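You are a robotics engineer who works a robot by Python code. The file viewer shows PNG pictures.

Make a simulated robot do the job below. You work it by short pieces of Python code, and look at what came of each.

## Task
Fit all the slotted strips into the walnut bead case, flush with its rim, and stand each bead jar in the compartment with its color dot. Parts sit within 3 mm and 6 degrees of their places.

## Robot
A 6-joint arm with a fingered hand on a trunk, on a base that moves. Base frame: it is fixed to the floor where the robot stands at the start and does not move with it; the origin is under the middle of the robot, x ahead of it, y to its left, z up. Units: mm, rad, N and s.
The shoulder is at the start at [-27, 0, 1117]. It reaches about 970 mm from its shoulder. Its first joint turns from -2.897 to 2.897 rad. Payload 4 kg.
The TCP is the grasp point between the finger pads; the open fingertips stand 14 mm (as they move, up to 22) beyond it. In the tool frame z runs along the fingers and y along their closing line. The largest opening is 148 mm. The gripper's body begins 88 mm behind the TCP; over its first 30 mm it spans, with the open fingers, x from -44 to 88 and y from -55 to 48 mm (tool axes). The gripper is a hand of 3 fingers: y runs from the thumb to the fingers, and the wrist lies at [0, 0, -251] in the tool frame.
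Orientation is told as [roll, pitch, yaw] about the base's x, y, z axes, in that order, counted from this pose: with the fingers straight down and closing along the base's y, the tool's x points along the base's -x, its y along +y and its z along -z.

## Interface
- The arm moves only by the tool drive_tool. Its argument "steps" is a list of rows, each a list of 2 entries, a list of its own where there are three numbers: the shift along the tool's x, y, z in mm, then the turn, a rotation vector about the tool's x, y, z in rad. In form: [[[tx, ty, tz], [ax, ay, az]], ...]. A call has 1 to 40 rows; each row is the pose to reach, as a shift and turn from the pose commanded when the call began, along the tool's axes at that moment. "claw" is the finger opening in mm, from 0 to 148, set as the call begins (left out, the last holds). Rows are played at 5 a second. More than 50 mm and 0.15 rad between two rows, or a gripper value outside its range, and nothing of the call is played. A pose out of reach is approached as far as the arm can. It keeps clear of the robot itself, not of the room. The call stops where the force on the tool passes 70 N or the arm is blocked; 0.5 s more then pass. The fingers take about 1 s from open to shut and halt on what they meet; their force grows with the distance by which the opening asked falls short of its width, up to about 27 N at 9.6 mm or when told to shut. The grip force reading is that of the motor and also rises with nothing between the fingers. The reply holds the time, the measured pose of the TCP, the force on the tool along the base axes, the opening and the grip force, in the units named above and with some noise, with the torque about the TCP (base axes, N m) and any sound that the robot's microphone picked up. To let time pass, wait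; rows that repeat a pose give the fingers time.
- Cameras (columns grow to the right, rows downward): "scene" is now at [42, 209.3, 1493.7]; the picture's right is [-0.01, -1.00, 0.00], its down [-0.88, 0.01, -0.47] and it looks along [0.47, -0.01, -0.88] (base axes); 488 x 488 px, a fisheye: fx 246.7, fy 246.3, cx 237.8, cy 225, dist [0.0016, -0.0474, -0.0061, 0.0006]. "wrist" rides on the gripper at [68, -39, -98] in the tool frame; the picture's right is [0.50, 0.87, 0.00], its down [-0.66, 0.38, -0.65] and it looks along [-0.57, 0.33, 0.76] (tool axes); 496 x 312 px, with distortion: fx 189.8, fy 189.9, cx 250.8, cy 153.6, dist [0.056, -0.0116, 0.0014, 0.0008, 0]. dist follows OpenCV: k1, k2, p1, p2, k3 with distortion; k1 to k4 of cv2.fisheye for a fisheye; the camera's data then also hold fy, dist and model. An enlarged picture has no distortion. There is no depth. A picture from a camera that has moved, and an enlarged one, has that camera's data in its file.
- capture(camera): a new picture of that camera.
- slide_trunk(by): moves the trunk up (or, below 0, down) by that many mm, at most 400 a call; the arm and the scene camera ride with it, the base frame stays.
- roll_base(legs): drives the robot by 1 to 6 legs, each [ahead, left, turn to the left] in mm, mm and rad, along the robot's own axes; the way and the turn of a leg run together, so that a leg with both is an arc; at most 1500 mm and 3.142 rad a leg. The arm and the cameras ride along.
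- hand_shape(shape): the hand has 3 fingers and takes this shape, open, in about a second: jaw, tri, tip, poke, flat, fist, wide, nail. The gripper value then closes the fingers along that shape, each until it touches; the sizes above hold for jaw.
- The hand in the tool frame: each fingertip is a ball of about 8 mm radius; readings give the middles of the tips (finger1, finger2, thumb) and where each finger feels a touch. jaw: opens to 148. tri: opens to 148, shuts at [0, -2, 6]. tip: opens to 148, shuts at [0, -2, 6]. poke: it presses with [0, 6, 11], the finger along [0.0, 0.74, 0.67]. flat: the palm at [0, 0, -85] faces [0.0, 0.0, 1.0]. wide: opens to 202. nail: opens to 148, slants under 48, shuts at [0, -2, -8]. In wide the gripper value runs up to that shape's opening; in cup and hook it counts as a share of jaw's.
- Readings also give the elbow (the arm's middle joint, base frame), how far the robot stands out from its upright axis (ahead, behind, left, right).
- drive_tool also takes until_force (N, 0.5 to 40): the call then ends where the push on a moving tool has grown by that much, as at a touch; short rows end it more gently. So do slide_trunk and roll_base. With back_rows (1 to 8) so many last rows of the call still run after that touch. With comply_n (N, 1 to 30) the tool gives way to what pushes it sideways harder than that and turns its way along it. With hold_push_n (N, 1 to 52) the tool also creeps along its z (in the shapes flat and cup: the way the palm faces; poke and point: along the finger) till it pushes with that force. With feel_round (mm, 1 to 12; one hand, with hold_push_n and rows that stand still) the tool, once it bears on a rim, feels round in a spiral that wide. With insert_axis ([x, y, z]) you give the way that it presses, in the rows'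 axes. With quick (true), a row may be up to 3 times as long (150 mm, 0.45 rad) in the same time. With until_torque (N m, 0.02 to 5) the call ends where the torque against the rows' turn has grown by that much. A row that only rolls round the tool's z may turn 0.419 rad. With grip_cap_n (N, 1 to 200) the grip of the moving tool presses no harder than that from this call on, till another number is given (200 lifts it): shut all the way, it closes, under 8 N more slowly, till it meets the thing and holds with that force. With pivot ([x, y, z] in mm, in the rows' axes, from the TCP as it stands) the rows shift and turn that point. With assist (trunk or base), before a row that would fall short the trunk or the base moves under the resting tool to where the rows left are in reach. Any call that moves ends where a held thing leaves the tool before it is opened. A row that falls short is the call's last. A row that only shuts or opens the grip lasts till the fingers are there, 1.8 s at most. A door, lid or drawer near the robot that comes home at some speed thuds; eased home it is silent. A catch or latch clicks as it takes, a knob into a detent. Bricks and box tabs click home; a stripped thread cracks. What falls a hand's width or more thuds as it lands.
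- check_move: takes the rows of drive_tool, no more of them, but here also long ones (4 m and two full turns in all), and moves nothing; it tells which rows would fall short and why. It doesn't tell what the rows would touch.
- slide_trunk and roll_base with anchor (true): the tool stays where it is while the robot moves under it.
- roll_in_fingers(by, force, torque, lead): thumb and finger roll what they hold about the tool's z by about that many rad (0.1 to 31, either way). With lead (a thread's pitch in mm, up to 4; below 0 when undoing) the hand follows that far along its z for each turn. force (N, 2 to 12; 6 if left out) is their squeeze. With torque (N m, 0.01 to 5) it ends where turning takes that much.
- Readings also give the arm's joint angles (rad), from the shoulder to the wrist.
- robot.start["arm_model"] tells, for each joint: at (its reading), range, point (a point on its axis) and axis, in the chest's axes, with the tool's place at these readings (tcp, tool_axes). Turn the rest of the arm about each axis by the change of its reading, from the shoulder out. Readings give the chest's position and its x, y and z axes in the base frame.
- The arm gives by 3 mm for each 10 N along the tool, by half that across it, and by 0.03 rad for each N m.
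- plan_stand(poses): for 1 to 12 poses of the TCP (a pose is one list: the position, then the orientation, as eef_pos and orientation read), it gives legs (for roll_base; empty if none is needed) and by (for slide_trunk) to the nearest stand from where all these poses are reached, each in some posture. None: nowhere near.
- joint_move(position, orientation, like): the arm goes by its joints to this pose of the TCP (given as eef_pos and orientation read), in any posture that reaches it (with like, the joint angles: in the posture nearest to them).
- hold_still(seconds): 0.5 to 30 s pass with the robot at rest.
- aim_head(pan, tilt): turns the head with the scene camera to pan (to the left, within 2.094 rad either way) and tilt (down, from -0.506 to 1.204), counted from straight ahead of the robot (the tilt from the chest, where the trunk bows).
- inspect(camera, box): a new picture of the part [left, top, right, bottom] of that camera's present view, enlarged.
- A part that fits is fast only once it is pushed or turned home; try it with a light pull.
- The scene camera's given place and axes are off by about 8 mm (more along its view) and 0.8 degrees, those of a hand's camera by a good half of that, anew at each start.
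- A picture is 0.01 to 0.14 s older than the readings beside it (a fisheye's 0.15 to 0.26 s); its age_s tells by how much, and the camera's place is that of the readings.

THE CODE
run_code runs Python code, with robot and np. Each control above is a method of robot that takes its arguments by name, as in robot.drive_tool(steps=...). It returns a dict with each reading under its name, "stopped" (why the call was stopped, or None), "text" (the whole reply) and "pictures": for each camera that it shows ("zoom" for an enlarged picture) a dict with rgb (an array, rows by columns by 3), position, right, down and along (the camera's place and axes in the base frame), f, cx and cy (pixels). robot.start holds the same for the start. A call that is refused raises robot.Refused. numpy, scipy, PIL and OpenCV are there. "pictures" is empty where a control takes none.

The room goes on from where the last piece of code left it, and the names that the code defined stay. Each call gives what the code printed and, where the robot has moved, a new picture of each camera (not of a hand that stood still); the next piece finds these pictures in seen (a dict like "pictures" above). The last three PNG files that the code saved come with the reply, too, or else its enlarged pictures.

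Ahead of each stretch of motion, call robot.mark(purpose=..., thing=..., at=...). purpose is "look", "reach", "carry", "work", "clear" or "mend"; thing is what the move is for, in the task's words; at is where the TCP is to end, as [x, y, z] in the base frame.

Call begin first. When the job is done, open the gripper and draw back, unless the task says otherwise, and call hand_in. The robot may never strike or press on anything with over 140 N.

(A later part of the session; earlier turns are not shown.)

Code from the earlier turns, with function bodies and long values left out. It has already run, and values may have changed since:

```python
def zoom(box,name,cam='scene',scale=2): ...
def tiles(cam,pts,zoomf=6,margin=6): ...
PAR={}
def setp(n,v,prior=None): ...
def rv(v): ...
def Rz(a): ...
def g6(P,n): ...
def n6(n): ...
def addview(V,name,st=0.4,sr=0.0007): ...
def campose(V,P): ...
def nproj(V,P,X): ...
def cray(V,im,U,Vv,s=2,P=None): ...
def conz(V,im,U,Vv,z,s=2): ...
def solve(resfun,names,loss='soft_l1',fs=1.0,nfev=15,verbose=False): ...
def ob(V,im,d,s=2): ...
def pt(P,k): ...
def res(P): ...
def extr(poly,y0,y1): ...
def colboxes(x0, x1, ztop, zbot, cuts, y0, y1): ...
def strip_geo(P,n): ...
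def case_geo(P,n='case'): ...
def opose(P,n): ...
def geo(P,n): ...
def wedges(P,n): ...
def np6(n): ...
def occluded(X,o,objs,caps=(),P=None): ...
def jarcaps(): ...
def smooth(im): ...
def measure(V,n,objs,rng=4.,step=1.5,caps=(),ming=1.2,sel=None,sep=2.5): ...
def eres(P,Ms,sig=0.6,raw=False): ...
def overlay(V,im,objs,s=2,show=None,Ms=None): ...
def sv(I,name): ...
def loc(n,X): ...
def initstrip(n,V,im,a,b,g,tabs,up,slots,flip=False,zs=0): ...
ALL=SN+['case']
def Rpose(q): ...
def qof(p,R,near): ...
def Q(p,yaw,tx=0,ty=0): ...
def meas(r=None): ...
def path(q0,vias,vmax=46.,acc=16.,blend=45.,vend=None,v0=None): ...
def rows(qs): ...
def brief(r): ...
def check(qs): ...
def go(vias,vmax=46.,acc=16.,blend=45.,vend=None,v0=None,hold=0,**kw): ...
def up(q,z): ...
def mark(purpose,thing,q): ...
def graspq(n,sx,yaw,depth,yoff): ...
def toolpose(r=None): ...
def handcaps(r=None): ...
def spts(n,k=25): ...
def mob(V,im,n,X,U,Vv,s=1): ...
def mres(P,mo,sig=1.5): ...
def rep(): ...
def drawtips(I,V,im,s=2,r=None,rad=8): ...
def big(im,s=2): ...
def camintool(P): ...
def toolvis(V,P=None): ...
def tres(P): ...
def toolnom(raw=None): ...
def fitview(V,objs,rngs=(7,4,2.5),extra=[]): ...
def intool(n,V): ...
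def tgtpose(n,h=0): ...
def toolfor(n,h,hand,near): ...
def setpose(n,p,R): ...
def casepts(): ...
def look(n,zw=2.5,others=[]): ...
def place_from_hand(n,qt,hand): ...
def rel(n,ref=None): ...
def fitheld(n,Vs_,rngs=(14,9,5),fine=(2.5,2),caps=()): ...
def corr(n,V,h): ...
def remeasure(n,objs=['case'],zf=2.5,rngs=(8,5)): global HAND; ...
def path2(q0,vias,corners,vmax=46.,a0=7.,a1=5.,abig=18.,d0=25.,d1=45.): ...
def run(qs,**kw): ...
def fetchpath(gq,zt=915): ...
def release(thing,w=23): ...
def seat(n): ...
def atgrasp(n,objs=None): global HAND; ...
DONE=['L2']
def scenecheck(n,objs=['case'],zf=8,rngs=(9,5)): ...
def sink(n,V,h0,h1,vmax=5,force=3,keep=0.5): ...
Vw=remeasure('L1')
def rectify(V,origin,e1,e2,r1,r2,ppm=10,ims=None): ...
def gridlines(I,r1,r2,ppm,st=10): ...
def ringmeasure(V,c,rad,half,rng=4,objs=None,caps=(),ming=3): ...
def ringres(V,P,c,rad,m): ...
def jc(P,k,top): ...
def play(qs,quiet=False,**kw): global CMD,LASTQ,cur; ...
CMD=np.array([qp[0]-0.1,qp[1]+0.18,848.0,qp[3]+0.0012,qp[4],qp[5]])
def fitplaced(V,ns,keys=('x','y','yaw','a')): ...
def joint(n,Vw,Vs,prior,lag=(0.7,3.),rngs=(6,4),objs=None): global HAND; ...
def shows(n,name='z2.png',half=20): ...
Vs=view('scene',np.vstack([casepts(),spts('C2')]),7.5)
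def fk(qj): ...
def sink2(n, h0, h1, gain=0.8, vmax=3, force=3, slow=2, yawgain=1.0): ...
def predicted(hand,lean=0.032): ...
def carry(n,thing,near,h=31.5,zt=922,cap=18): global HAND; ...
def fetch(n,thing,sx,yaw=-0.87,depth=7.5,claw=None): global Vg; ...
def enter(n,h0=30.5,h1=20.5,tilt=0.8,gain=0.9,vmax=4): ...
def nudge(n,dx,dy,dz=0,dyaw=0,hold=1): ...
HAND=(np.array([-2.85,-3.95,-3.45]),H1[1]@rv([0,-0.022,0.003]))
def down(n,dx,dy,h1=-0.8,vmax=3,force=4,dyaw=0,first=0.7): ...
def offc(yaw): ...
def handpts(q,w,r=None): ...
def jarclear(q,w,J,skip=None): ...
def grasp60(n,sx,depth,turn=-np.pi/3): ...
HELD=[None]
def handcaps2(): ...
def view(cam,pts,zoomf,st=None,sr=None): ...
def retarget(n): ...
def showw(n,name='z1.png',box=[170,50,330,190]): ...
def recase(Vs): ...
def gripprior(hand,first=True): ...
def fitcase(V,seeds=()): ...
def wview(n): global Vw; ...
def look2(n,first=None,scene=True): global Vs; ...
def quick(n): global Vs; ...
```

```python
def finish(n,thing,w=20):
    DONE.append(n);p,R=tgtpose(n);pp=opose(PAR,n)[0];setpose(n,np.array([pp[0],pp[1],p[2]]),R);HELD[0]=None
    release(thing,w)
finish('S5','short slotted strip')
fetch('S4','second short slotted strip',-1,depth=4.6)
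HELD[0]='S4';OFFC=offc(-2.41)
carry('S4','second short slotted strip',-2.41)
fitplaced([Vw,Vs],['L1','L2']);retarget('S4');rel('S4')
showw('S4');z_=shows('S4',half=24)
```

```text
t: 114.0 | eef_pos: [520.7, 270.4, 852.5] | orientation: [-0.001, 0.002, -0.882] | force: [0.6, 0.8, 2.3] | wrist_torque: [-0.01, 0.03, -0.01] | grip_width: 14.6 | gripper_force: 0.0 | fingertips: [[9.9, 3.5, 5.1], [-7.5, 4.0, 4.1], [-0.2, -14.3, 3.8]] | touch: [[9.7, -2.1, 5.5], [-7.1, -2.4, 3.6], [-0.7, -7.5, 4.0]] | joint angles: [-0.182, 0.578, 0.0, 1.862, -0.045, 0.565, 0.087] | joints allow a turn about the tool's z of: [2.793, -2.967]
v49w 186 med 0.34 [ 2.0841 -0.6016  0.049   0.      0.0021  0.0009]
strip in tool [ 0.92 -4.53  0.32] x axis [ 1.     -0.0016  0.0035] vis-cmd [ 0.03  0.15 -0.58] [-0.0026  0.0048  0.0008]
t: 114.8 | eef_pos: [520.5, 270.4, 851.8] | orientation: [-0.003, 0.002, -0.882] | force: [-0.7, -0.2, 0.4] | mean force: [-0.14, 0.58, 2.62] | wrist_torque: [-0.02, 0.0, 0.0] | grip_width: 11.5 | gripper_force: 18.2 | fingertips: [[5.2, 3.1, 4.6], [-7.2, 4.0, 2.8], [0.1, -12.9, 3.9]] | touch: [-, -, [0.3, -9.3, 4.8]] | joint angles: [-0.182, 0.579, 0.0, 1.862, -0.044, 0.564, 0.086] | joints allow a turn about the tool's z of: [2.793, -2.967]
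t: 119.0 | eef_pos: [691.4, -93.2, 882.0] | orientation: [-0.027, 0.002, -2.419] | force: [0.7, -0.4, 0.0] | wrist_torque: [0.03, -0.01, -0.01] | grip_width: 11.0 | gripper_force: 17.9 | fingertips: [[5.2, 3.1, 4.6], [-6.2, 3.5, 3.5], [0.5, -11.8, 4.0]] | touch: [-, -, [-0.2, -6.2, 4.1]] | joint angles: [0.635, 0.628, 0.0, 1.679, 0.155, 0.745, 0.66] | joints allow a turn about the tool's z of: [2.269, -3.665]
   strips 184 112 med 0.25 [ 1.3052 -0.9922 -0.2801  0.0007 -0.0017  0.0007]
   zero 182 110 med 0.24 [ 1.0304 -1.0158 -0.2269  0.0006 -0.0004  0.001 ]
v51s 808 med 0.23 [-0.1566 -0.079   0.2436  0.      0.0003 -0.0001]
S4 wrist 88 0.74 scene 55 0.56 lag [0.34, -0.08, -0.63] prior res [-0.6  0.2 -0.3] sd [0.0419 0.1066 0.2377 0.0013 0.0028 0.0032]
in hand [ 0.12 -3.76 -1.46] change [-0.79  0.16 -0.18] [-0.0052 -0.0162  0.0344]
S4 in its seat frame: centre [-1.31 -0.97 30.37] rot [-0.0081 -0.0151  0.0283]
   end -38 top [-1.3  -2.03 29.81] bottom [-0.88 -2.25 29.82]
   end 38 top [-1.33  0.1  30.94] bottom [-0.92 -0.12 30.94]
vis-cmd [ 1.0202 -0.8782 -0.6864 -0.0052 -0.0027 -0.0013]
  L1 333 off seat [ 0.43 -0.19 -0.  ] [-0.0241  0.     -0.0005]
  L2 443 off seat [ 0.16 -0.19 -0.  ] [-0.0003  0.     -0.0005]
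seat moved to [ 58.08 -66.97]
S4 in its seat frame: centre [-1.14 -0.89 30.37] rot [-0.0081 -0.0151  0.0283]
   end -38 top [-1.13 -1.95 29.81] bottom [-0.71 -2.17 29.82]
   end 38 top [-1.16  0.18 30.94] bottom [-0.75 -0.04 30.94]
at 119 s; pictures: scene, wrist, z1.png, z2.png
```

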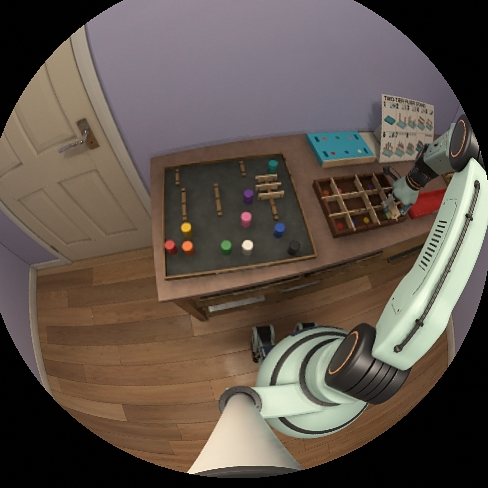

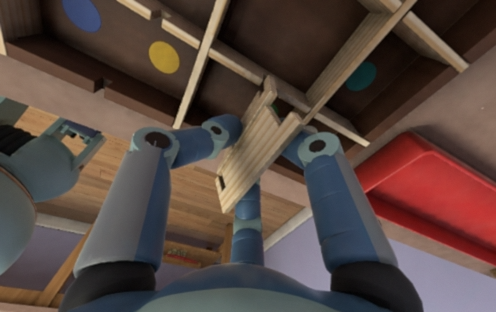

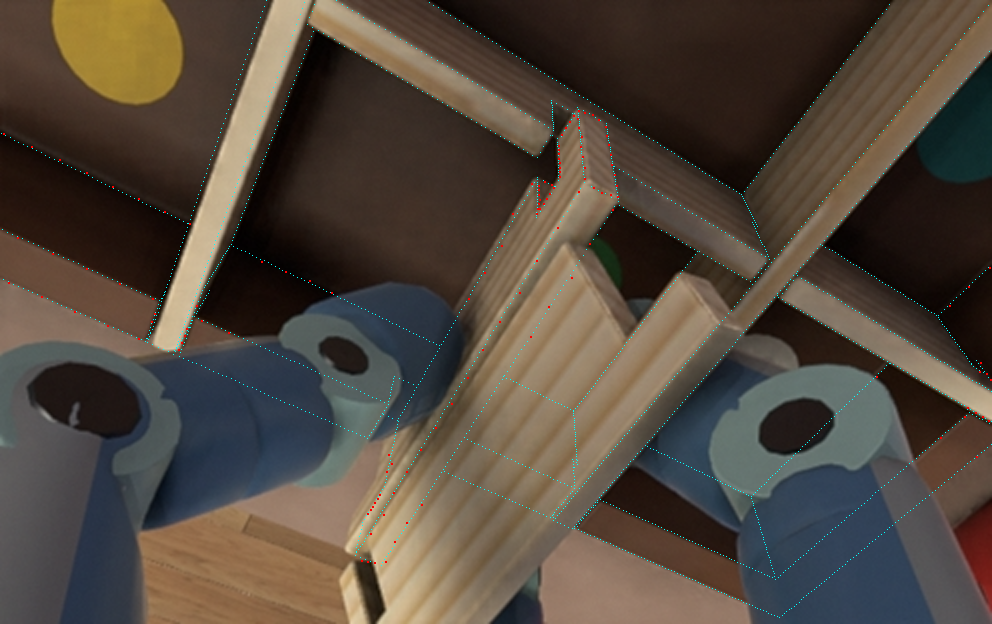

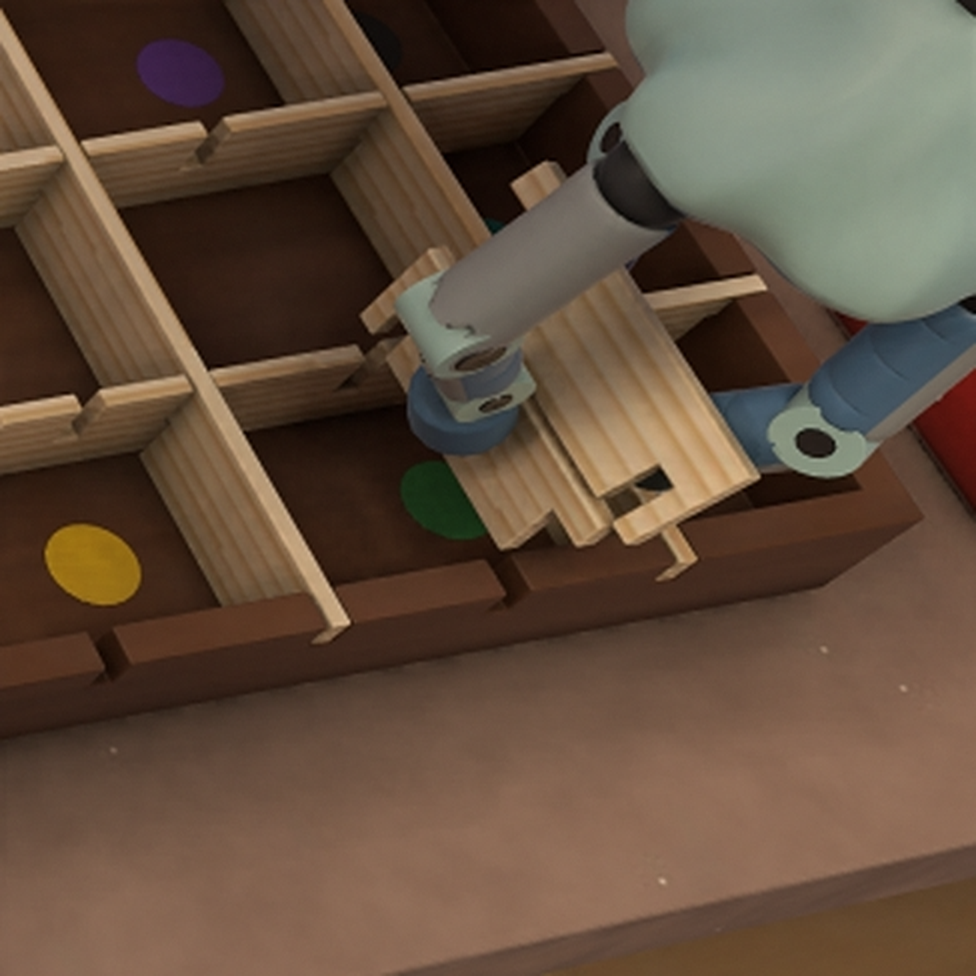

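```python
DONE.remove('S5')
zA=zoom([170,50,330,190],'z1.png',cam='wrist');zB=zoom([190,150,290,230],'z3.png',cam='wrist');Vw['ims']+=[zA,zB];Vs['ims'].append(z_)
p,R=toolvis(Vw);setpose('S5',p+R@[0,7,-27],R@rv([0.45,0,0])@np.diag([-1.,1,-1]))
L=41.6;t=2.41
mo=[mob(Vw,zA,'S5',[-L,-t,-8.15],681,272,2),mob(Vw,zA,'S5',[-L,-t,0],716,320,2),mob(Vw,zA,'S5',[-L+10,-t,-27.2],563,243,2),mob(Vw,zA,'S5',[-L+10,-t,-8.15],629,337,2),
    mob(Vs,z_,'S5',[L,-t,0],752,484,2),mob(Vs,z_,'S5',[29.8,-t,-27.2],597,498,2),mob(Vs,z_,'S5',[-L,-t,-8.15],513,185,2)]
solve(lambda P:mres(P,mo),np6('S5'),loss=None,nfev=40);print(mres(PAR,mo,1).round(1))
HELD[0]='S5';M5=fitheld('S5',[Vw],rngs=(6,4));H5=intool('S5',Vw);print(H5)
for nme,X in dict(bottom_far=[-31.6,0,-27.2],bottom_near=[41.6,0,-27.2],top_far=[-41.6,0,0],top_near=[41.6,0,0]).items(): print(nme,np.round(H5[0]+H5[1]@X,1))
HELD[0]='S4';H0=(np.array([0.92,-4.53,0.32]),np.diag([1.,-1,-1]));HAND=predicted(H0);place_from_hand('S4',qof(*toolvis(Vw),CMD[3]),HAND)
joint('S4',Vw,Vs,gripprior(H0),rngs=(14,8,4))
sv(overlay(Vw,zA,['case','S4','S5']+DONE),'z1.png');sv(overlay(Vs,z_,['case','S4','S5']+DONE),'z2.png');sv(overlay(Vw,zB,['case','S4','S5']+DONE),'z3.png')
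```

```text
[-0.1 -0.4  0.9  1.1  0.9 -1.5 -0.6  2.6 -0.2 -1.5  0.1  1.5 -3.6  0.7]
S5 [('v50w', 93, 0.4)] sd [0.0359 0.159  0.2496 0.002  0.0031 0.0031]
(array([ -1.378 ,   6.451 , -26.8142]), array([[-1.    ,  0.0055,  0.0023],
       [ 0.006 ,  0.9364,  0.351 ],
       [-0.0002,  0.351 , -0.9364]]))
bottom_far [30.2 -3.3 -1.3]
bottom_near [-43.   -2.8  -1.4]
top_far [ 40.2   6.2 -26.8]
top_near [-43.    6.7 -26.8]
S4 wrist 81 0.86 scene 54 0.74 lag [0.53, -0.07, -0.94] prior res [-0.6  0.2 -0.3] sd [0.0437 0.1098 0.2461 0.0013 0.0028 0.0032]
in hand [ 0.13 -3.81 -1.49] change [-0.79  0.11 -0.21] [-0.0073 -0.0128  0.036 ]
S4 in its seat frame: centre [-1.13 -0.85 30.4 ] rot [-0.0103 -0.0152  0.0282]
   end -38 top [-1.11 -1.91 29.84] bottom [-0.69 -2.18 29.84]
   end 38 top [-1.15  0.22 30.97] bottom [-0.73 -0.06 30.97]
at 119 s; pictures: z1.png, z2.png, z3.png
```

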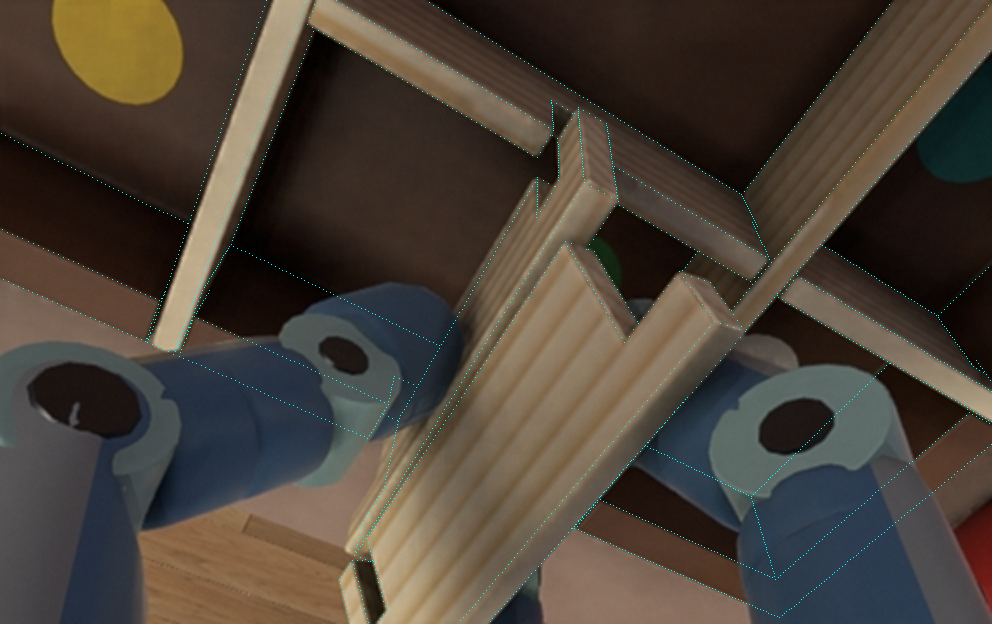

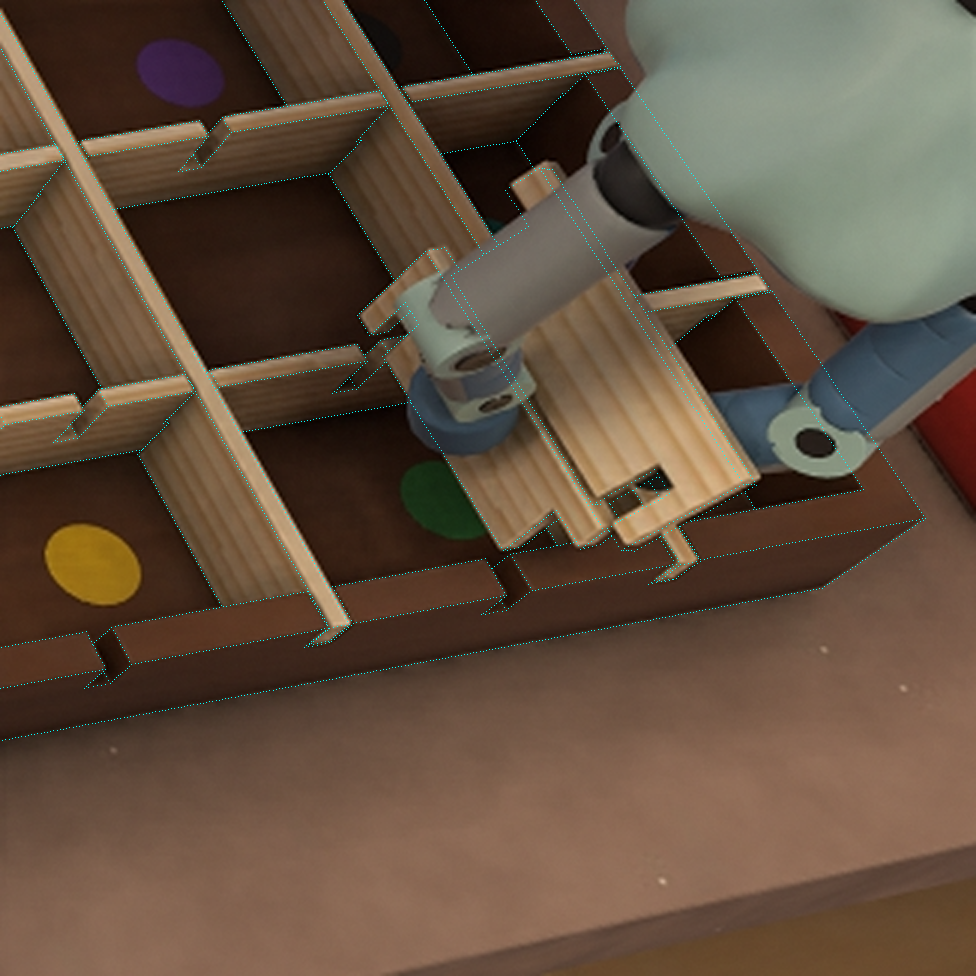

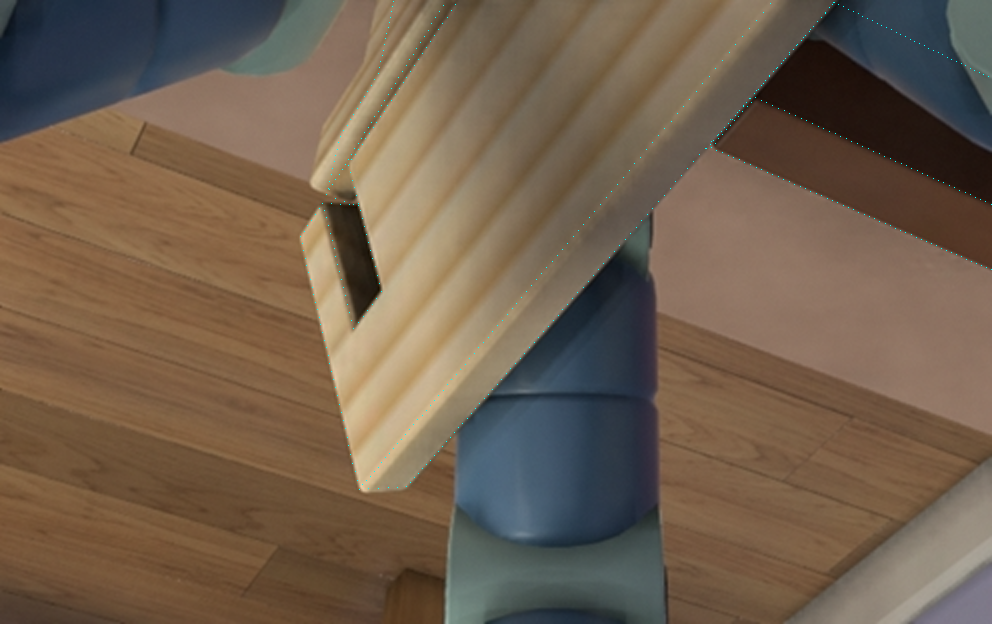

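```python
L=37.6
mo=[mob(Vw,zA,'S4',[L,t,-27.2],579,108,2),mob(Vw,zA,'S4',[L,-t,-27.2],606,122,2),mob(Vw,zA,'S4',[L,t,0],582,180,2),mob(Vw,zA,'S4',[L,-t,0],618,198,2),mob(Vw,zA,'S4',[25.7,t,-27.2],538,177,2),mob(Vw,zB,'S4',[-L,t,0],310,188,2)]
print(mres(PAR,mo,1).round(1))
keep={k:PAR[k] for k in np6('S4')}
solve(lambda P:mres(P,mo),np6('S4'),loss=None,nfev=40);print(mres(PAR,mo,1).round(1));rel('S4')
M4=fitheld('S4',[Vw],rngs=(4,));rel('S4');print(intool('S4',Vw))
zC=zoom([235,55,300,110],'z1.png',cam='wrist');sv(overlay(Vw,zC,['case','S4','S5']+DONE,Ms=M4),'z1.png')
zD=zoom([195,135,260,190],'z3.png',cam='wrist');sv(overlay(Vw,zD,['case','S4','S5']+DONE,Ms=M4),'z3.png')
sv(overlay(Vs,z_,['case','S4','S5']+DONE),'z2.png')
```

```text
[-0.6 -0.8  0.1  0.3  1.   0.9 -0.   1.2 -0.4  0.   8.   3.3]
[-0.  -0.7  0.5  0.9  0.6 -0.4 -0.7  0.4 -0.5 -0.2  0.1  0. ]
S4 in its seat frame: centre [-1.1   0.09 30.29] rot [-0.0252 -0.0102  0.0077]
   end -38 top [-1.09 -0.2  29.91] bottom [-0.81 -0.89 29.92]
   end 38 top [-1.1   0.39 30.67] bottom [-0.82 -0.3  30.68]
S4 [('v50w', 70, 0.4)] sd [0.046  0.1166 0.2829 0.0015 0.0024 0.004 ]
S4 in its seat frame: centre [-1.25  0.04 29.75] rot [-0.0075 -0.0011 -0.0036]
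   end -38 top [-1.25  0.17 29.7 ] bottom [-1.22 -0.03 29.71]
   end 38 top [-1.25 -0.1  29.79] bottom [-1.22 -0.3  29.79]
(array([ 0.0069, -4.6691, -0.8071]), array([[ 1.    , -0.0041,  0.0014],
       [-0.0041, -0.9993, -0.0366],
       [ 0.0015,  0.0366, -0.9993]]))
at 119 s; pictures: z1.png, z3.png, z2.png
```

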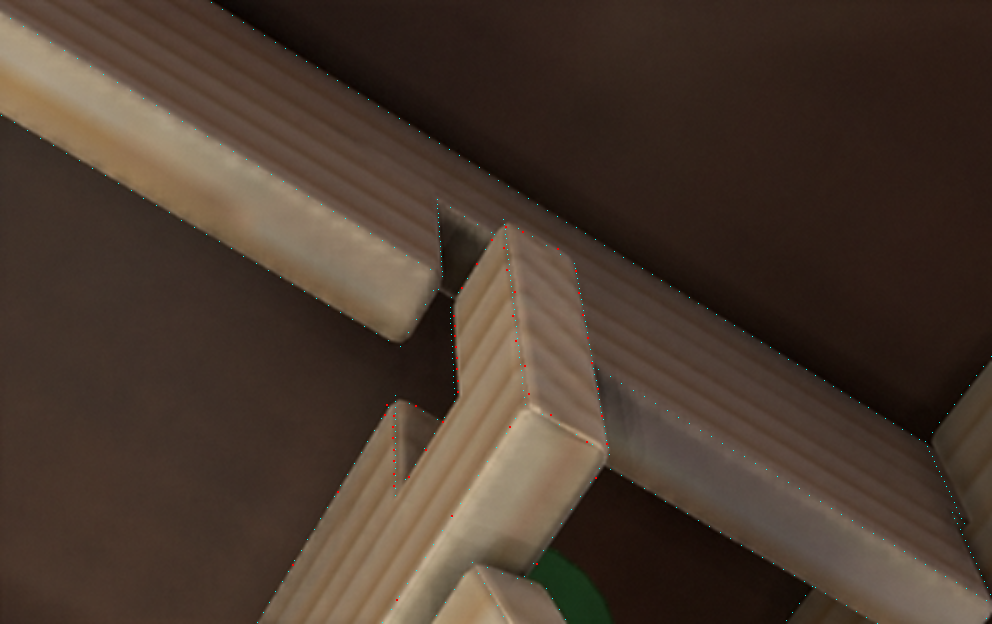

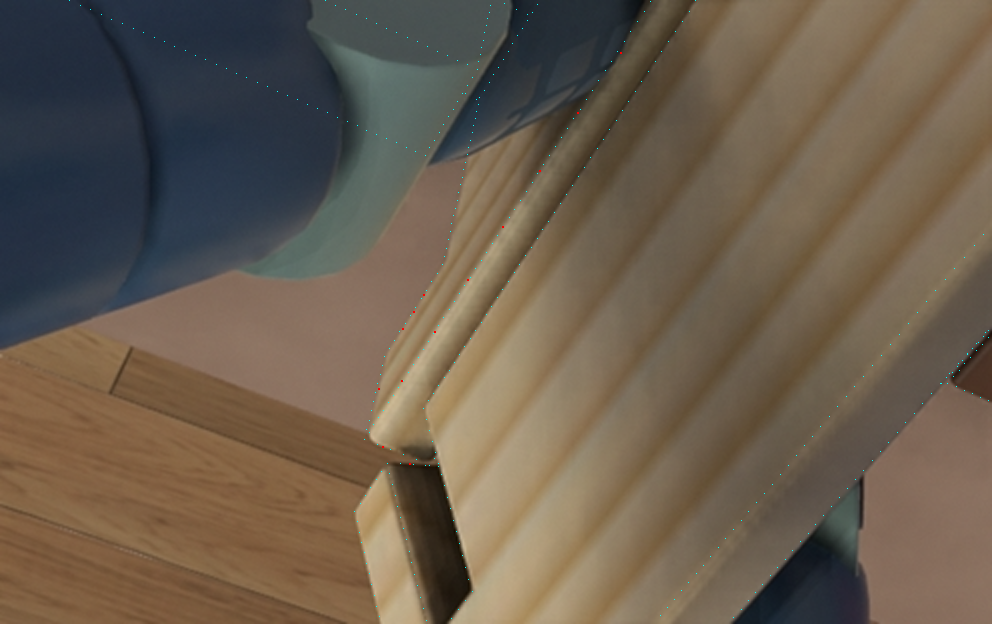

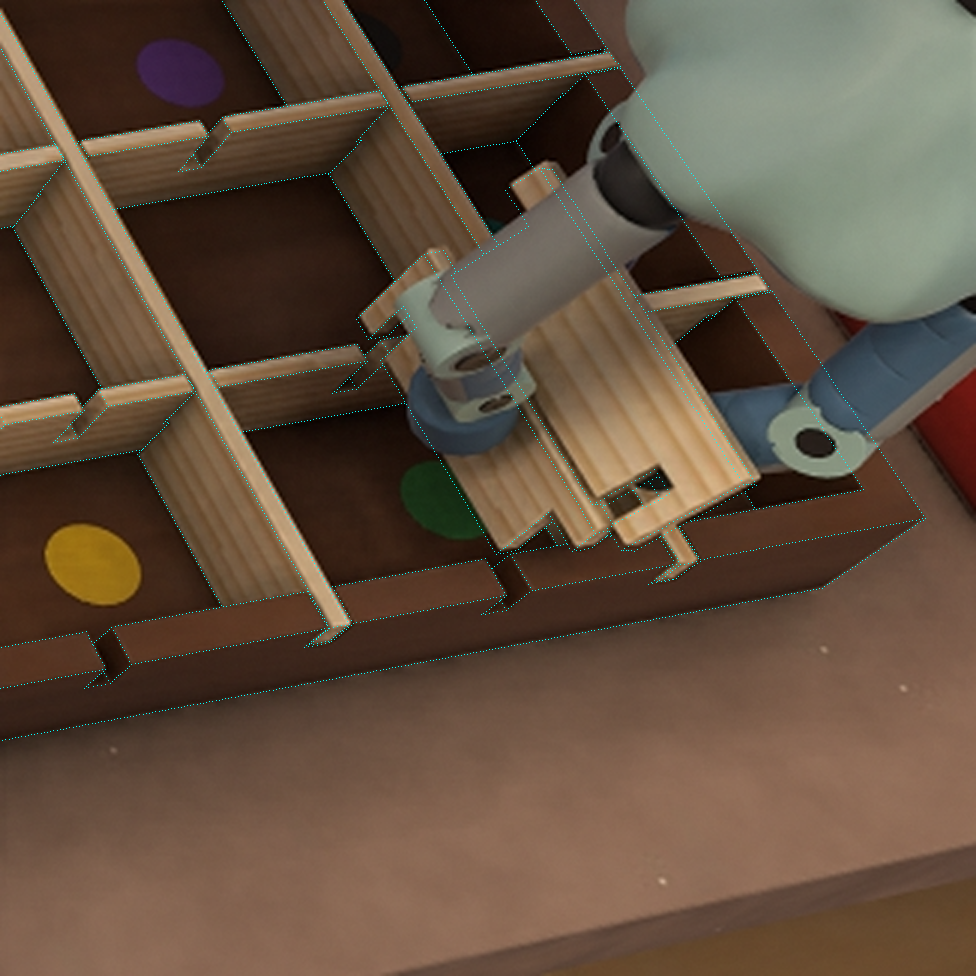

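```python
HAND=intool('S4',Vw);RIDER={'S5':H5}
def place_from_hand(n,qt,hand):
    R=Rpose(qt);setpose(n,qt[:3]+R@hand[0],R@hand[1])
    for k,h in RIDER.items(): setpose(k,qt[:3]+R@h[0],R@h[1])
r=down('S4',1.15,0.1,h1=20,first=0.2,force=3)
quick('S4');z_=shows('S4',half=24);showw('S4')
```

```text
t: 120.5 | eef_pos: [692.1, -93.1, 872.3] | orientation: [-0.027, 0.002, -2.419] | force: [-0.9, 0.0, 0.0] | wrist_torque: [-0.01, 0.0, -0.02] | grip_width: 11.0 | gripper_force: 17.5 | fingertips: [[5.2, 3.1, 4.6], [-6.2, 3.5, 3.5], [0.5, -11.8, 4.0]] | touch: [-, -, [-0.7, -6.5, 4.1]] | joint angles: [0.632, 0.649, 0.0, 1.674, 0.157, 0.728, 0.66] | joints allow a turn about the tool's z of: [2.269, -3.665]
   strips 168 100 med 0.26 [ 1.4052 -0.5522 -0.6709 -0.0005 -0.0002 -0.001 ]
   zero 168 101 med 0.26 [ 1.4131 -0.5547 -0.6731 -0.0005 -0.0002 -0.001 ]
held outline px: median 0.24, 70% 1.26
S4 in its seat frame: centre [-0.04 -0.11 19.76] rot [-0.0096 -0.0031 -0.0018]
   end -38 top [-0.04 -0.05 19.64] bottom [ 0.04 -0.31 19.65]
   end 38 top [-0.04 -0.18 19.88] bottom [ 0.04 -0.44 19.88]
at 120 s; pictures: scene, wrist, z2.png, z1.png
```

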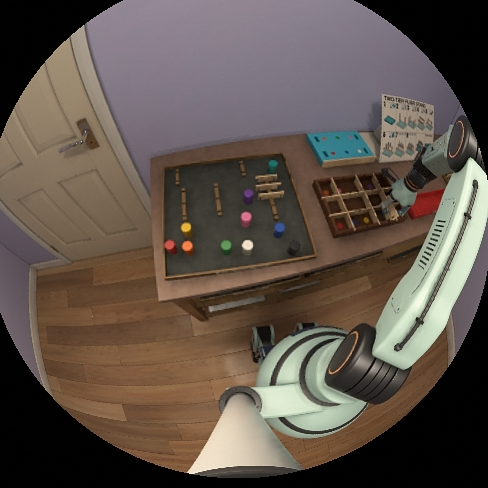

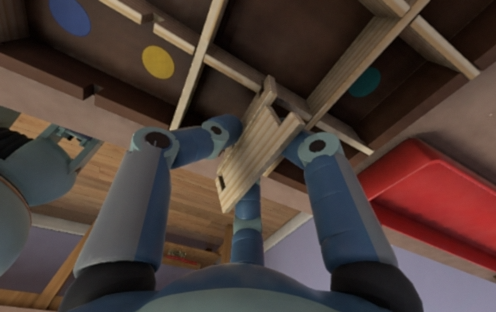

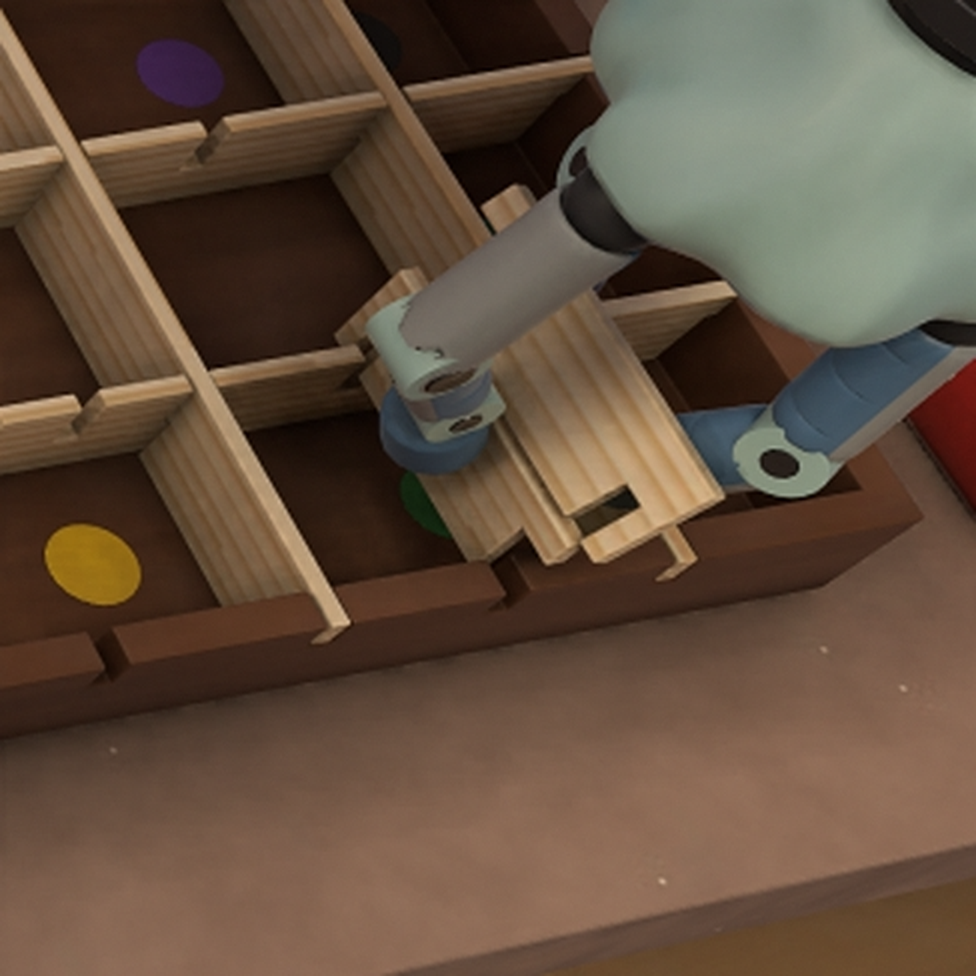

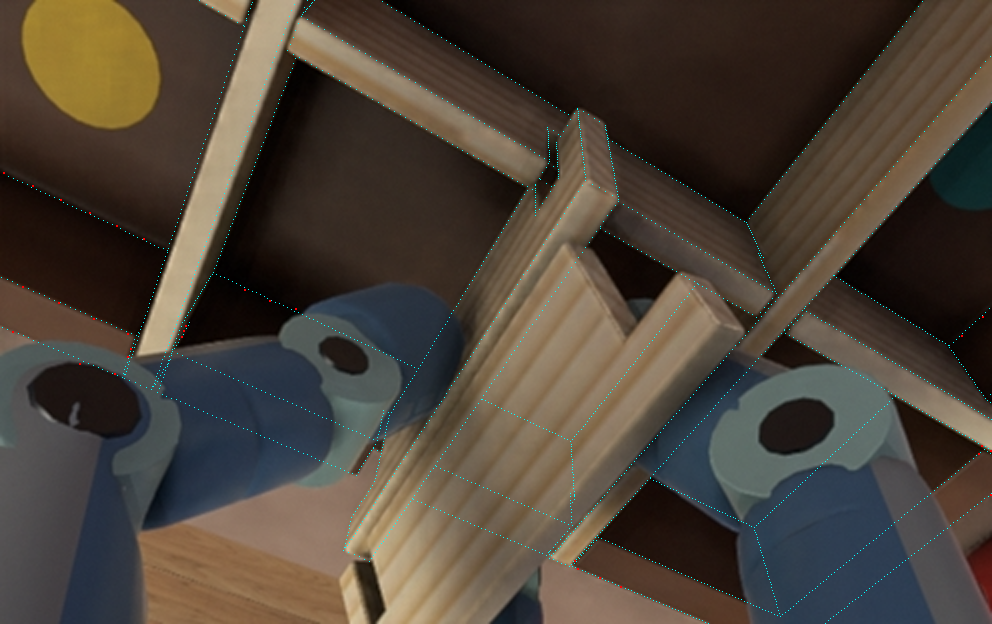

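```python
r=down('S4',0.0,0.15,first=1.2,force=5,h1=-0.6)
quick('S4');z_=shows('S4',half=24);showw('S4')
```

```text
t: 122.7 | eef_pos: [691.0, -91.6, 853.3] | orientation: [-0.027, 0.002, -2.419] | force: [1.2, 0.1, 0.3] | wrist_torque: [0.02, 0.0, -0.02] | grip_width: 11.0 | gripper_force: 17.9 | fingertips: [[5.2, 3.1, 4.6], [-6.2, 3.5, 3.5], [0.5, -11.8, 4.0]] | touch: [-, [-27.7, 12.8, -3.1], [0.5, -6.7, 4.1]] | joint angles: [0.628, 0.684, 0.0, 1.676, 0.164, 0.691, 0.654] | joints allow a turn about the tool's z of: [2.269, -3.665]
   strips 160 87 med 0.39 [ 0.6729 -0.0889 -1.8169  0.0005  0.0014 -0.0003]
   zero 160 87 med 0.39 [ 0.6177 -0.0761 -1.8137  0.0006  0.0016 -0.0002]
held outline px: median 0.38, 70% 1.31
S4 in its seat frame: centre [0.2  0.5  0.25] rot [-0.0108 -0.0037 -0.0008]
   end -38 top [0.2  0.53 0.11] bottom [0.3  0.23 0.12]
   end 38 top [0.2  0.47 0.39] bottom [0.3  0.17 0.4 ]
at 123 s; pictures: scene, wrist, z2.png, z1.png
```

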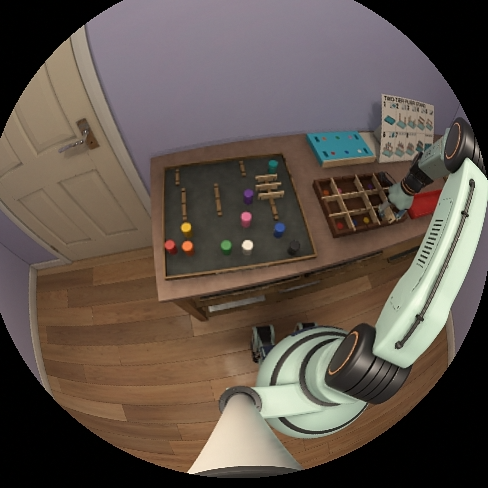

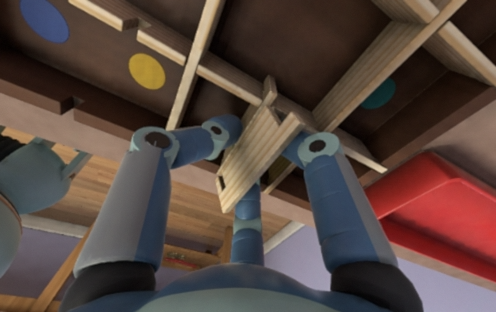

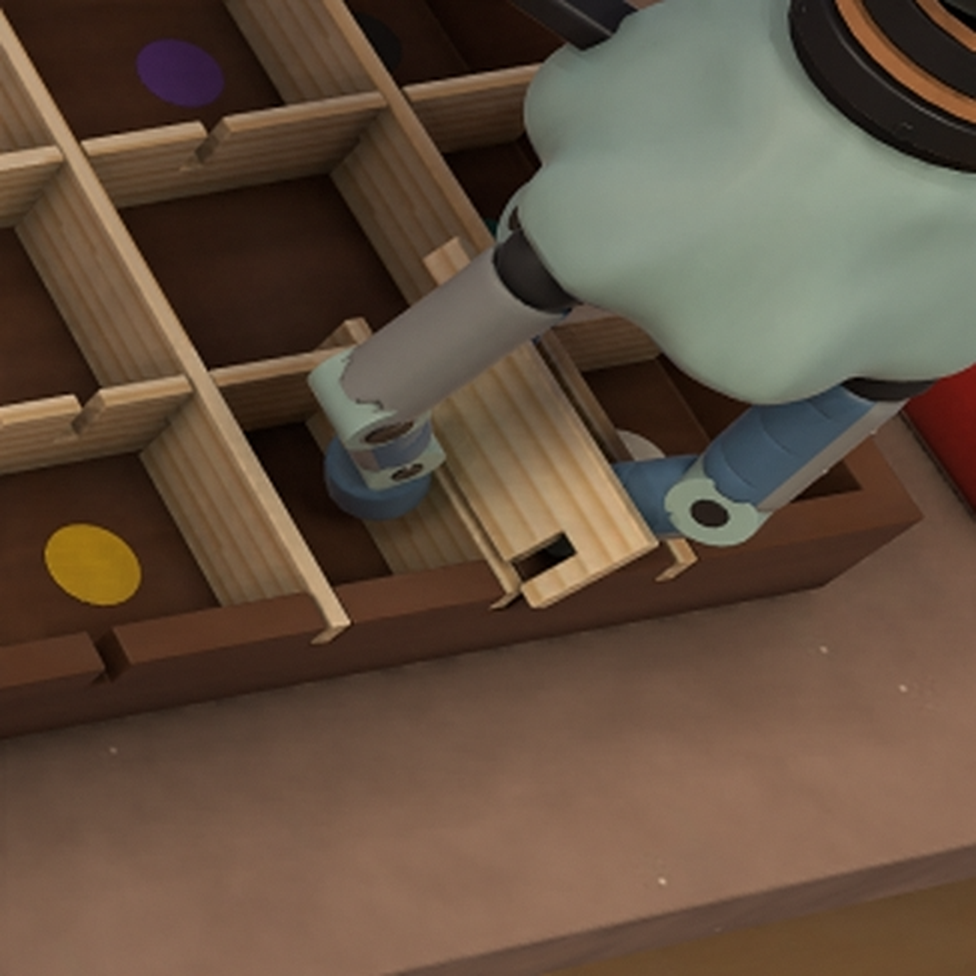

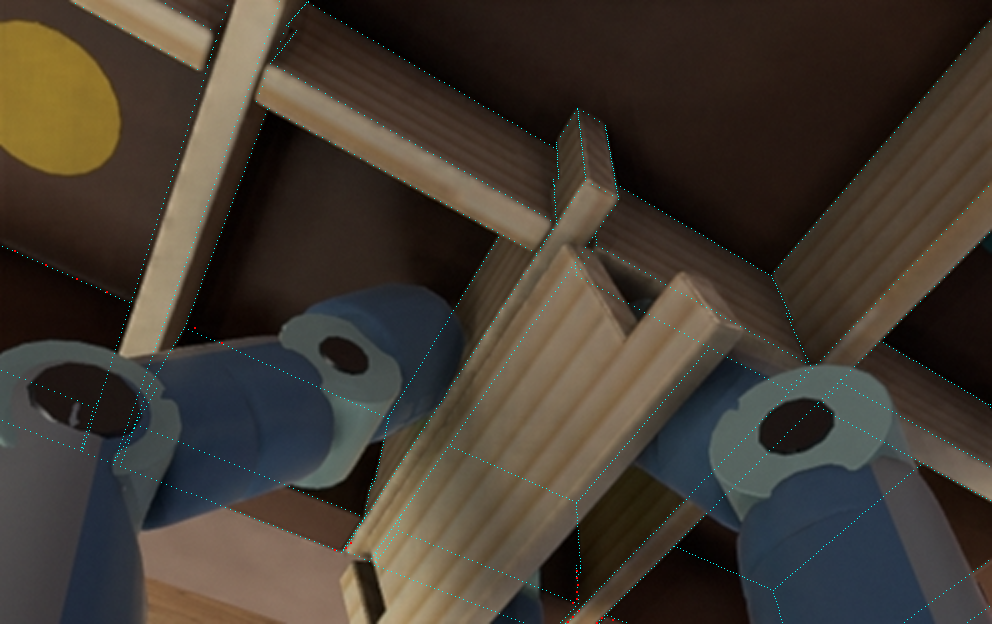

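```python
mark('mend','short slotted strip',up(CMD,CMD[2]+28))
DONE.append('S4');p,R=tgtpose('S4');setpose('S4',p,R);RIDER={}
r=play([CMD],claw=24)
zA=zoom([170,50,330,190],'z1.png',cam='wrist');z_=shows('S4',half=24)
```

```text
t: 124.0 | eef_pos: [691.4, -90.8, 856.2] | orientation: [-0.022, 0.004, -2.418] | force: [-2.0, 2.4, 9.3] | mean force: [-0.28, 1.15, 3.77] | wrist_torque: [-0.08, -0.08, 0.01] | grip_width: 25.0 | gripper_force: 0.0 | fingertips: [[12.4, 9.6, 2.9], [-11.7, 8.6, 2.1], [-0.4, -20.3, 6.1]] | touch: [[28.1, 15.5, 0.3], [-29.0, 14.5, -0.8], -] | joint angles: [0.627, 0.679, 0.0, 1.677, 0.159, 0.691, 0.661] | joints allow a turn about the tool's z of: [2.269, -3.665]
at 124 s; pictures: scene, wrist, z1.png, z2.png
```

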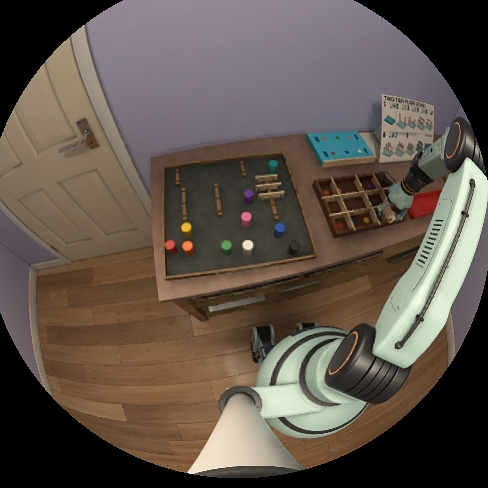

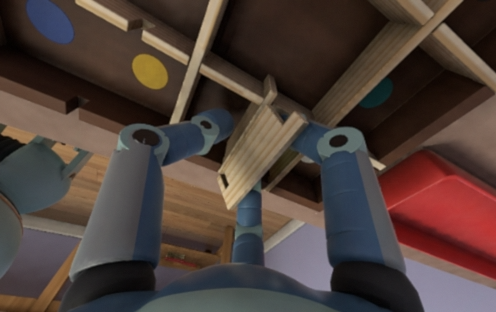

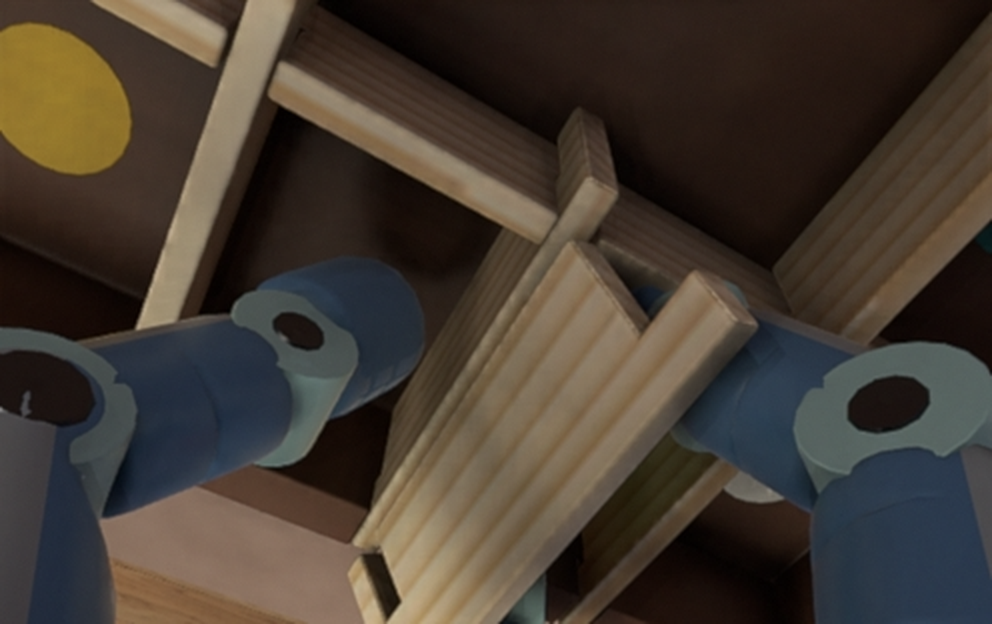

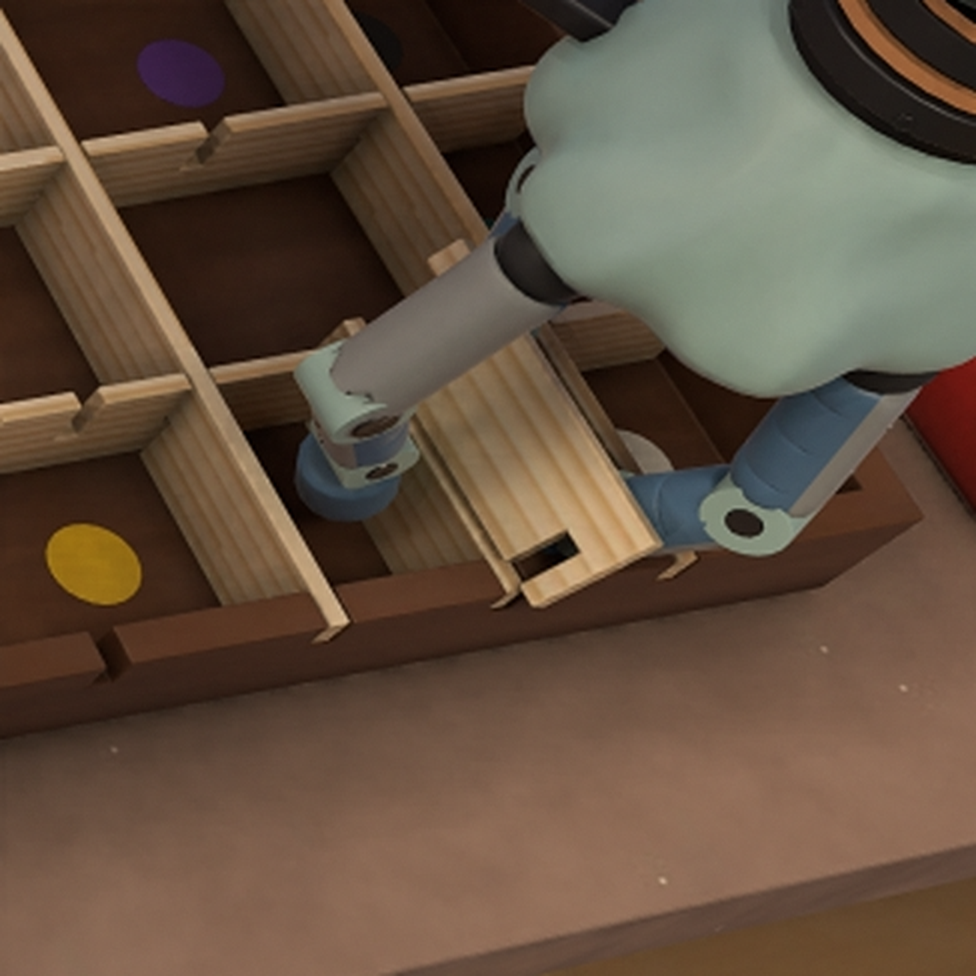

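```python
q=CMD.copy();q[2]+=14
r=play(path(CMD,[q],vmax=3,acc=1.5,v0=2,vend=2))
zA=zoom([170,50,330,190],'z1.png',cam='wrist');z_=shows('S4',half=24)
```

```text
t: 125.8 | eef_pos: [691.3, -92.1, 866.0] | orientation: [-0.027, 0.001, -2.419] | force: [-0.4, 1.4, -2.1] | wrist_torque: [0.02, 0.03, 0.03] | grip_width: 24.3 | gripper_force: 0.1 | fingertips: [[19.5, 11.2, 7.9], [-20.0, 11.6, 6.4], [-0.4, -20.3, 6.1]] | touch: [[27.7, 9.6, 10.4], [-27.3, 11.1, 11.0], -] | joint angles: [0.63, 0.661, 0.0, 1.674, 0.159, 0.717, 0.658] | joints allow a turn about the tool's z of: [2.269, -3.665]
at 126 s; pictures: scene, wrist, z1.png, z2.png
```

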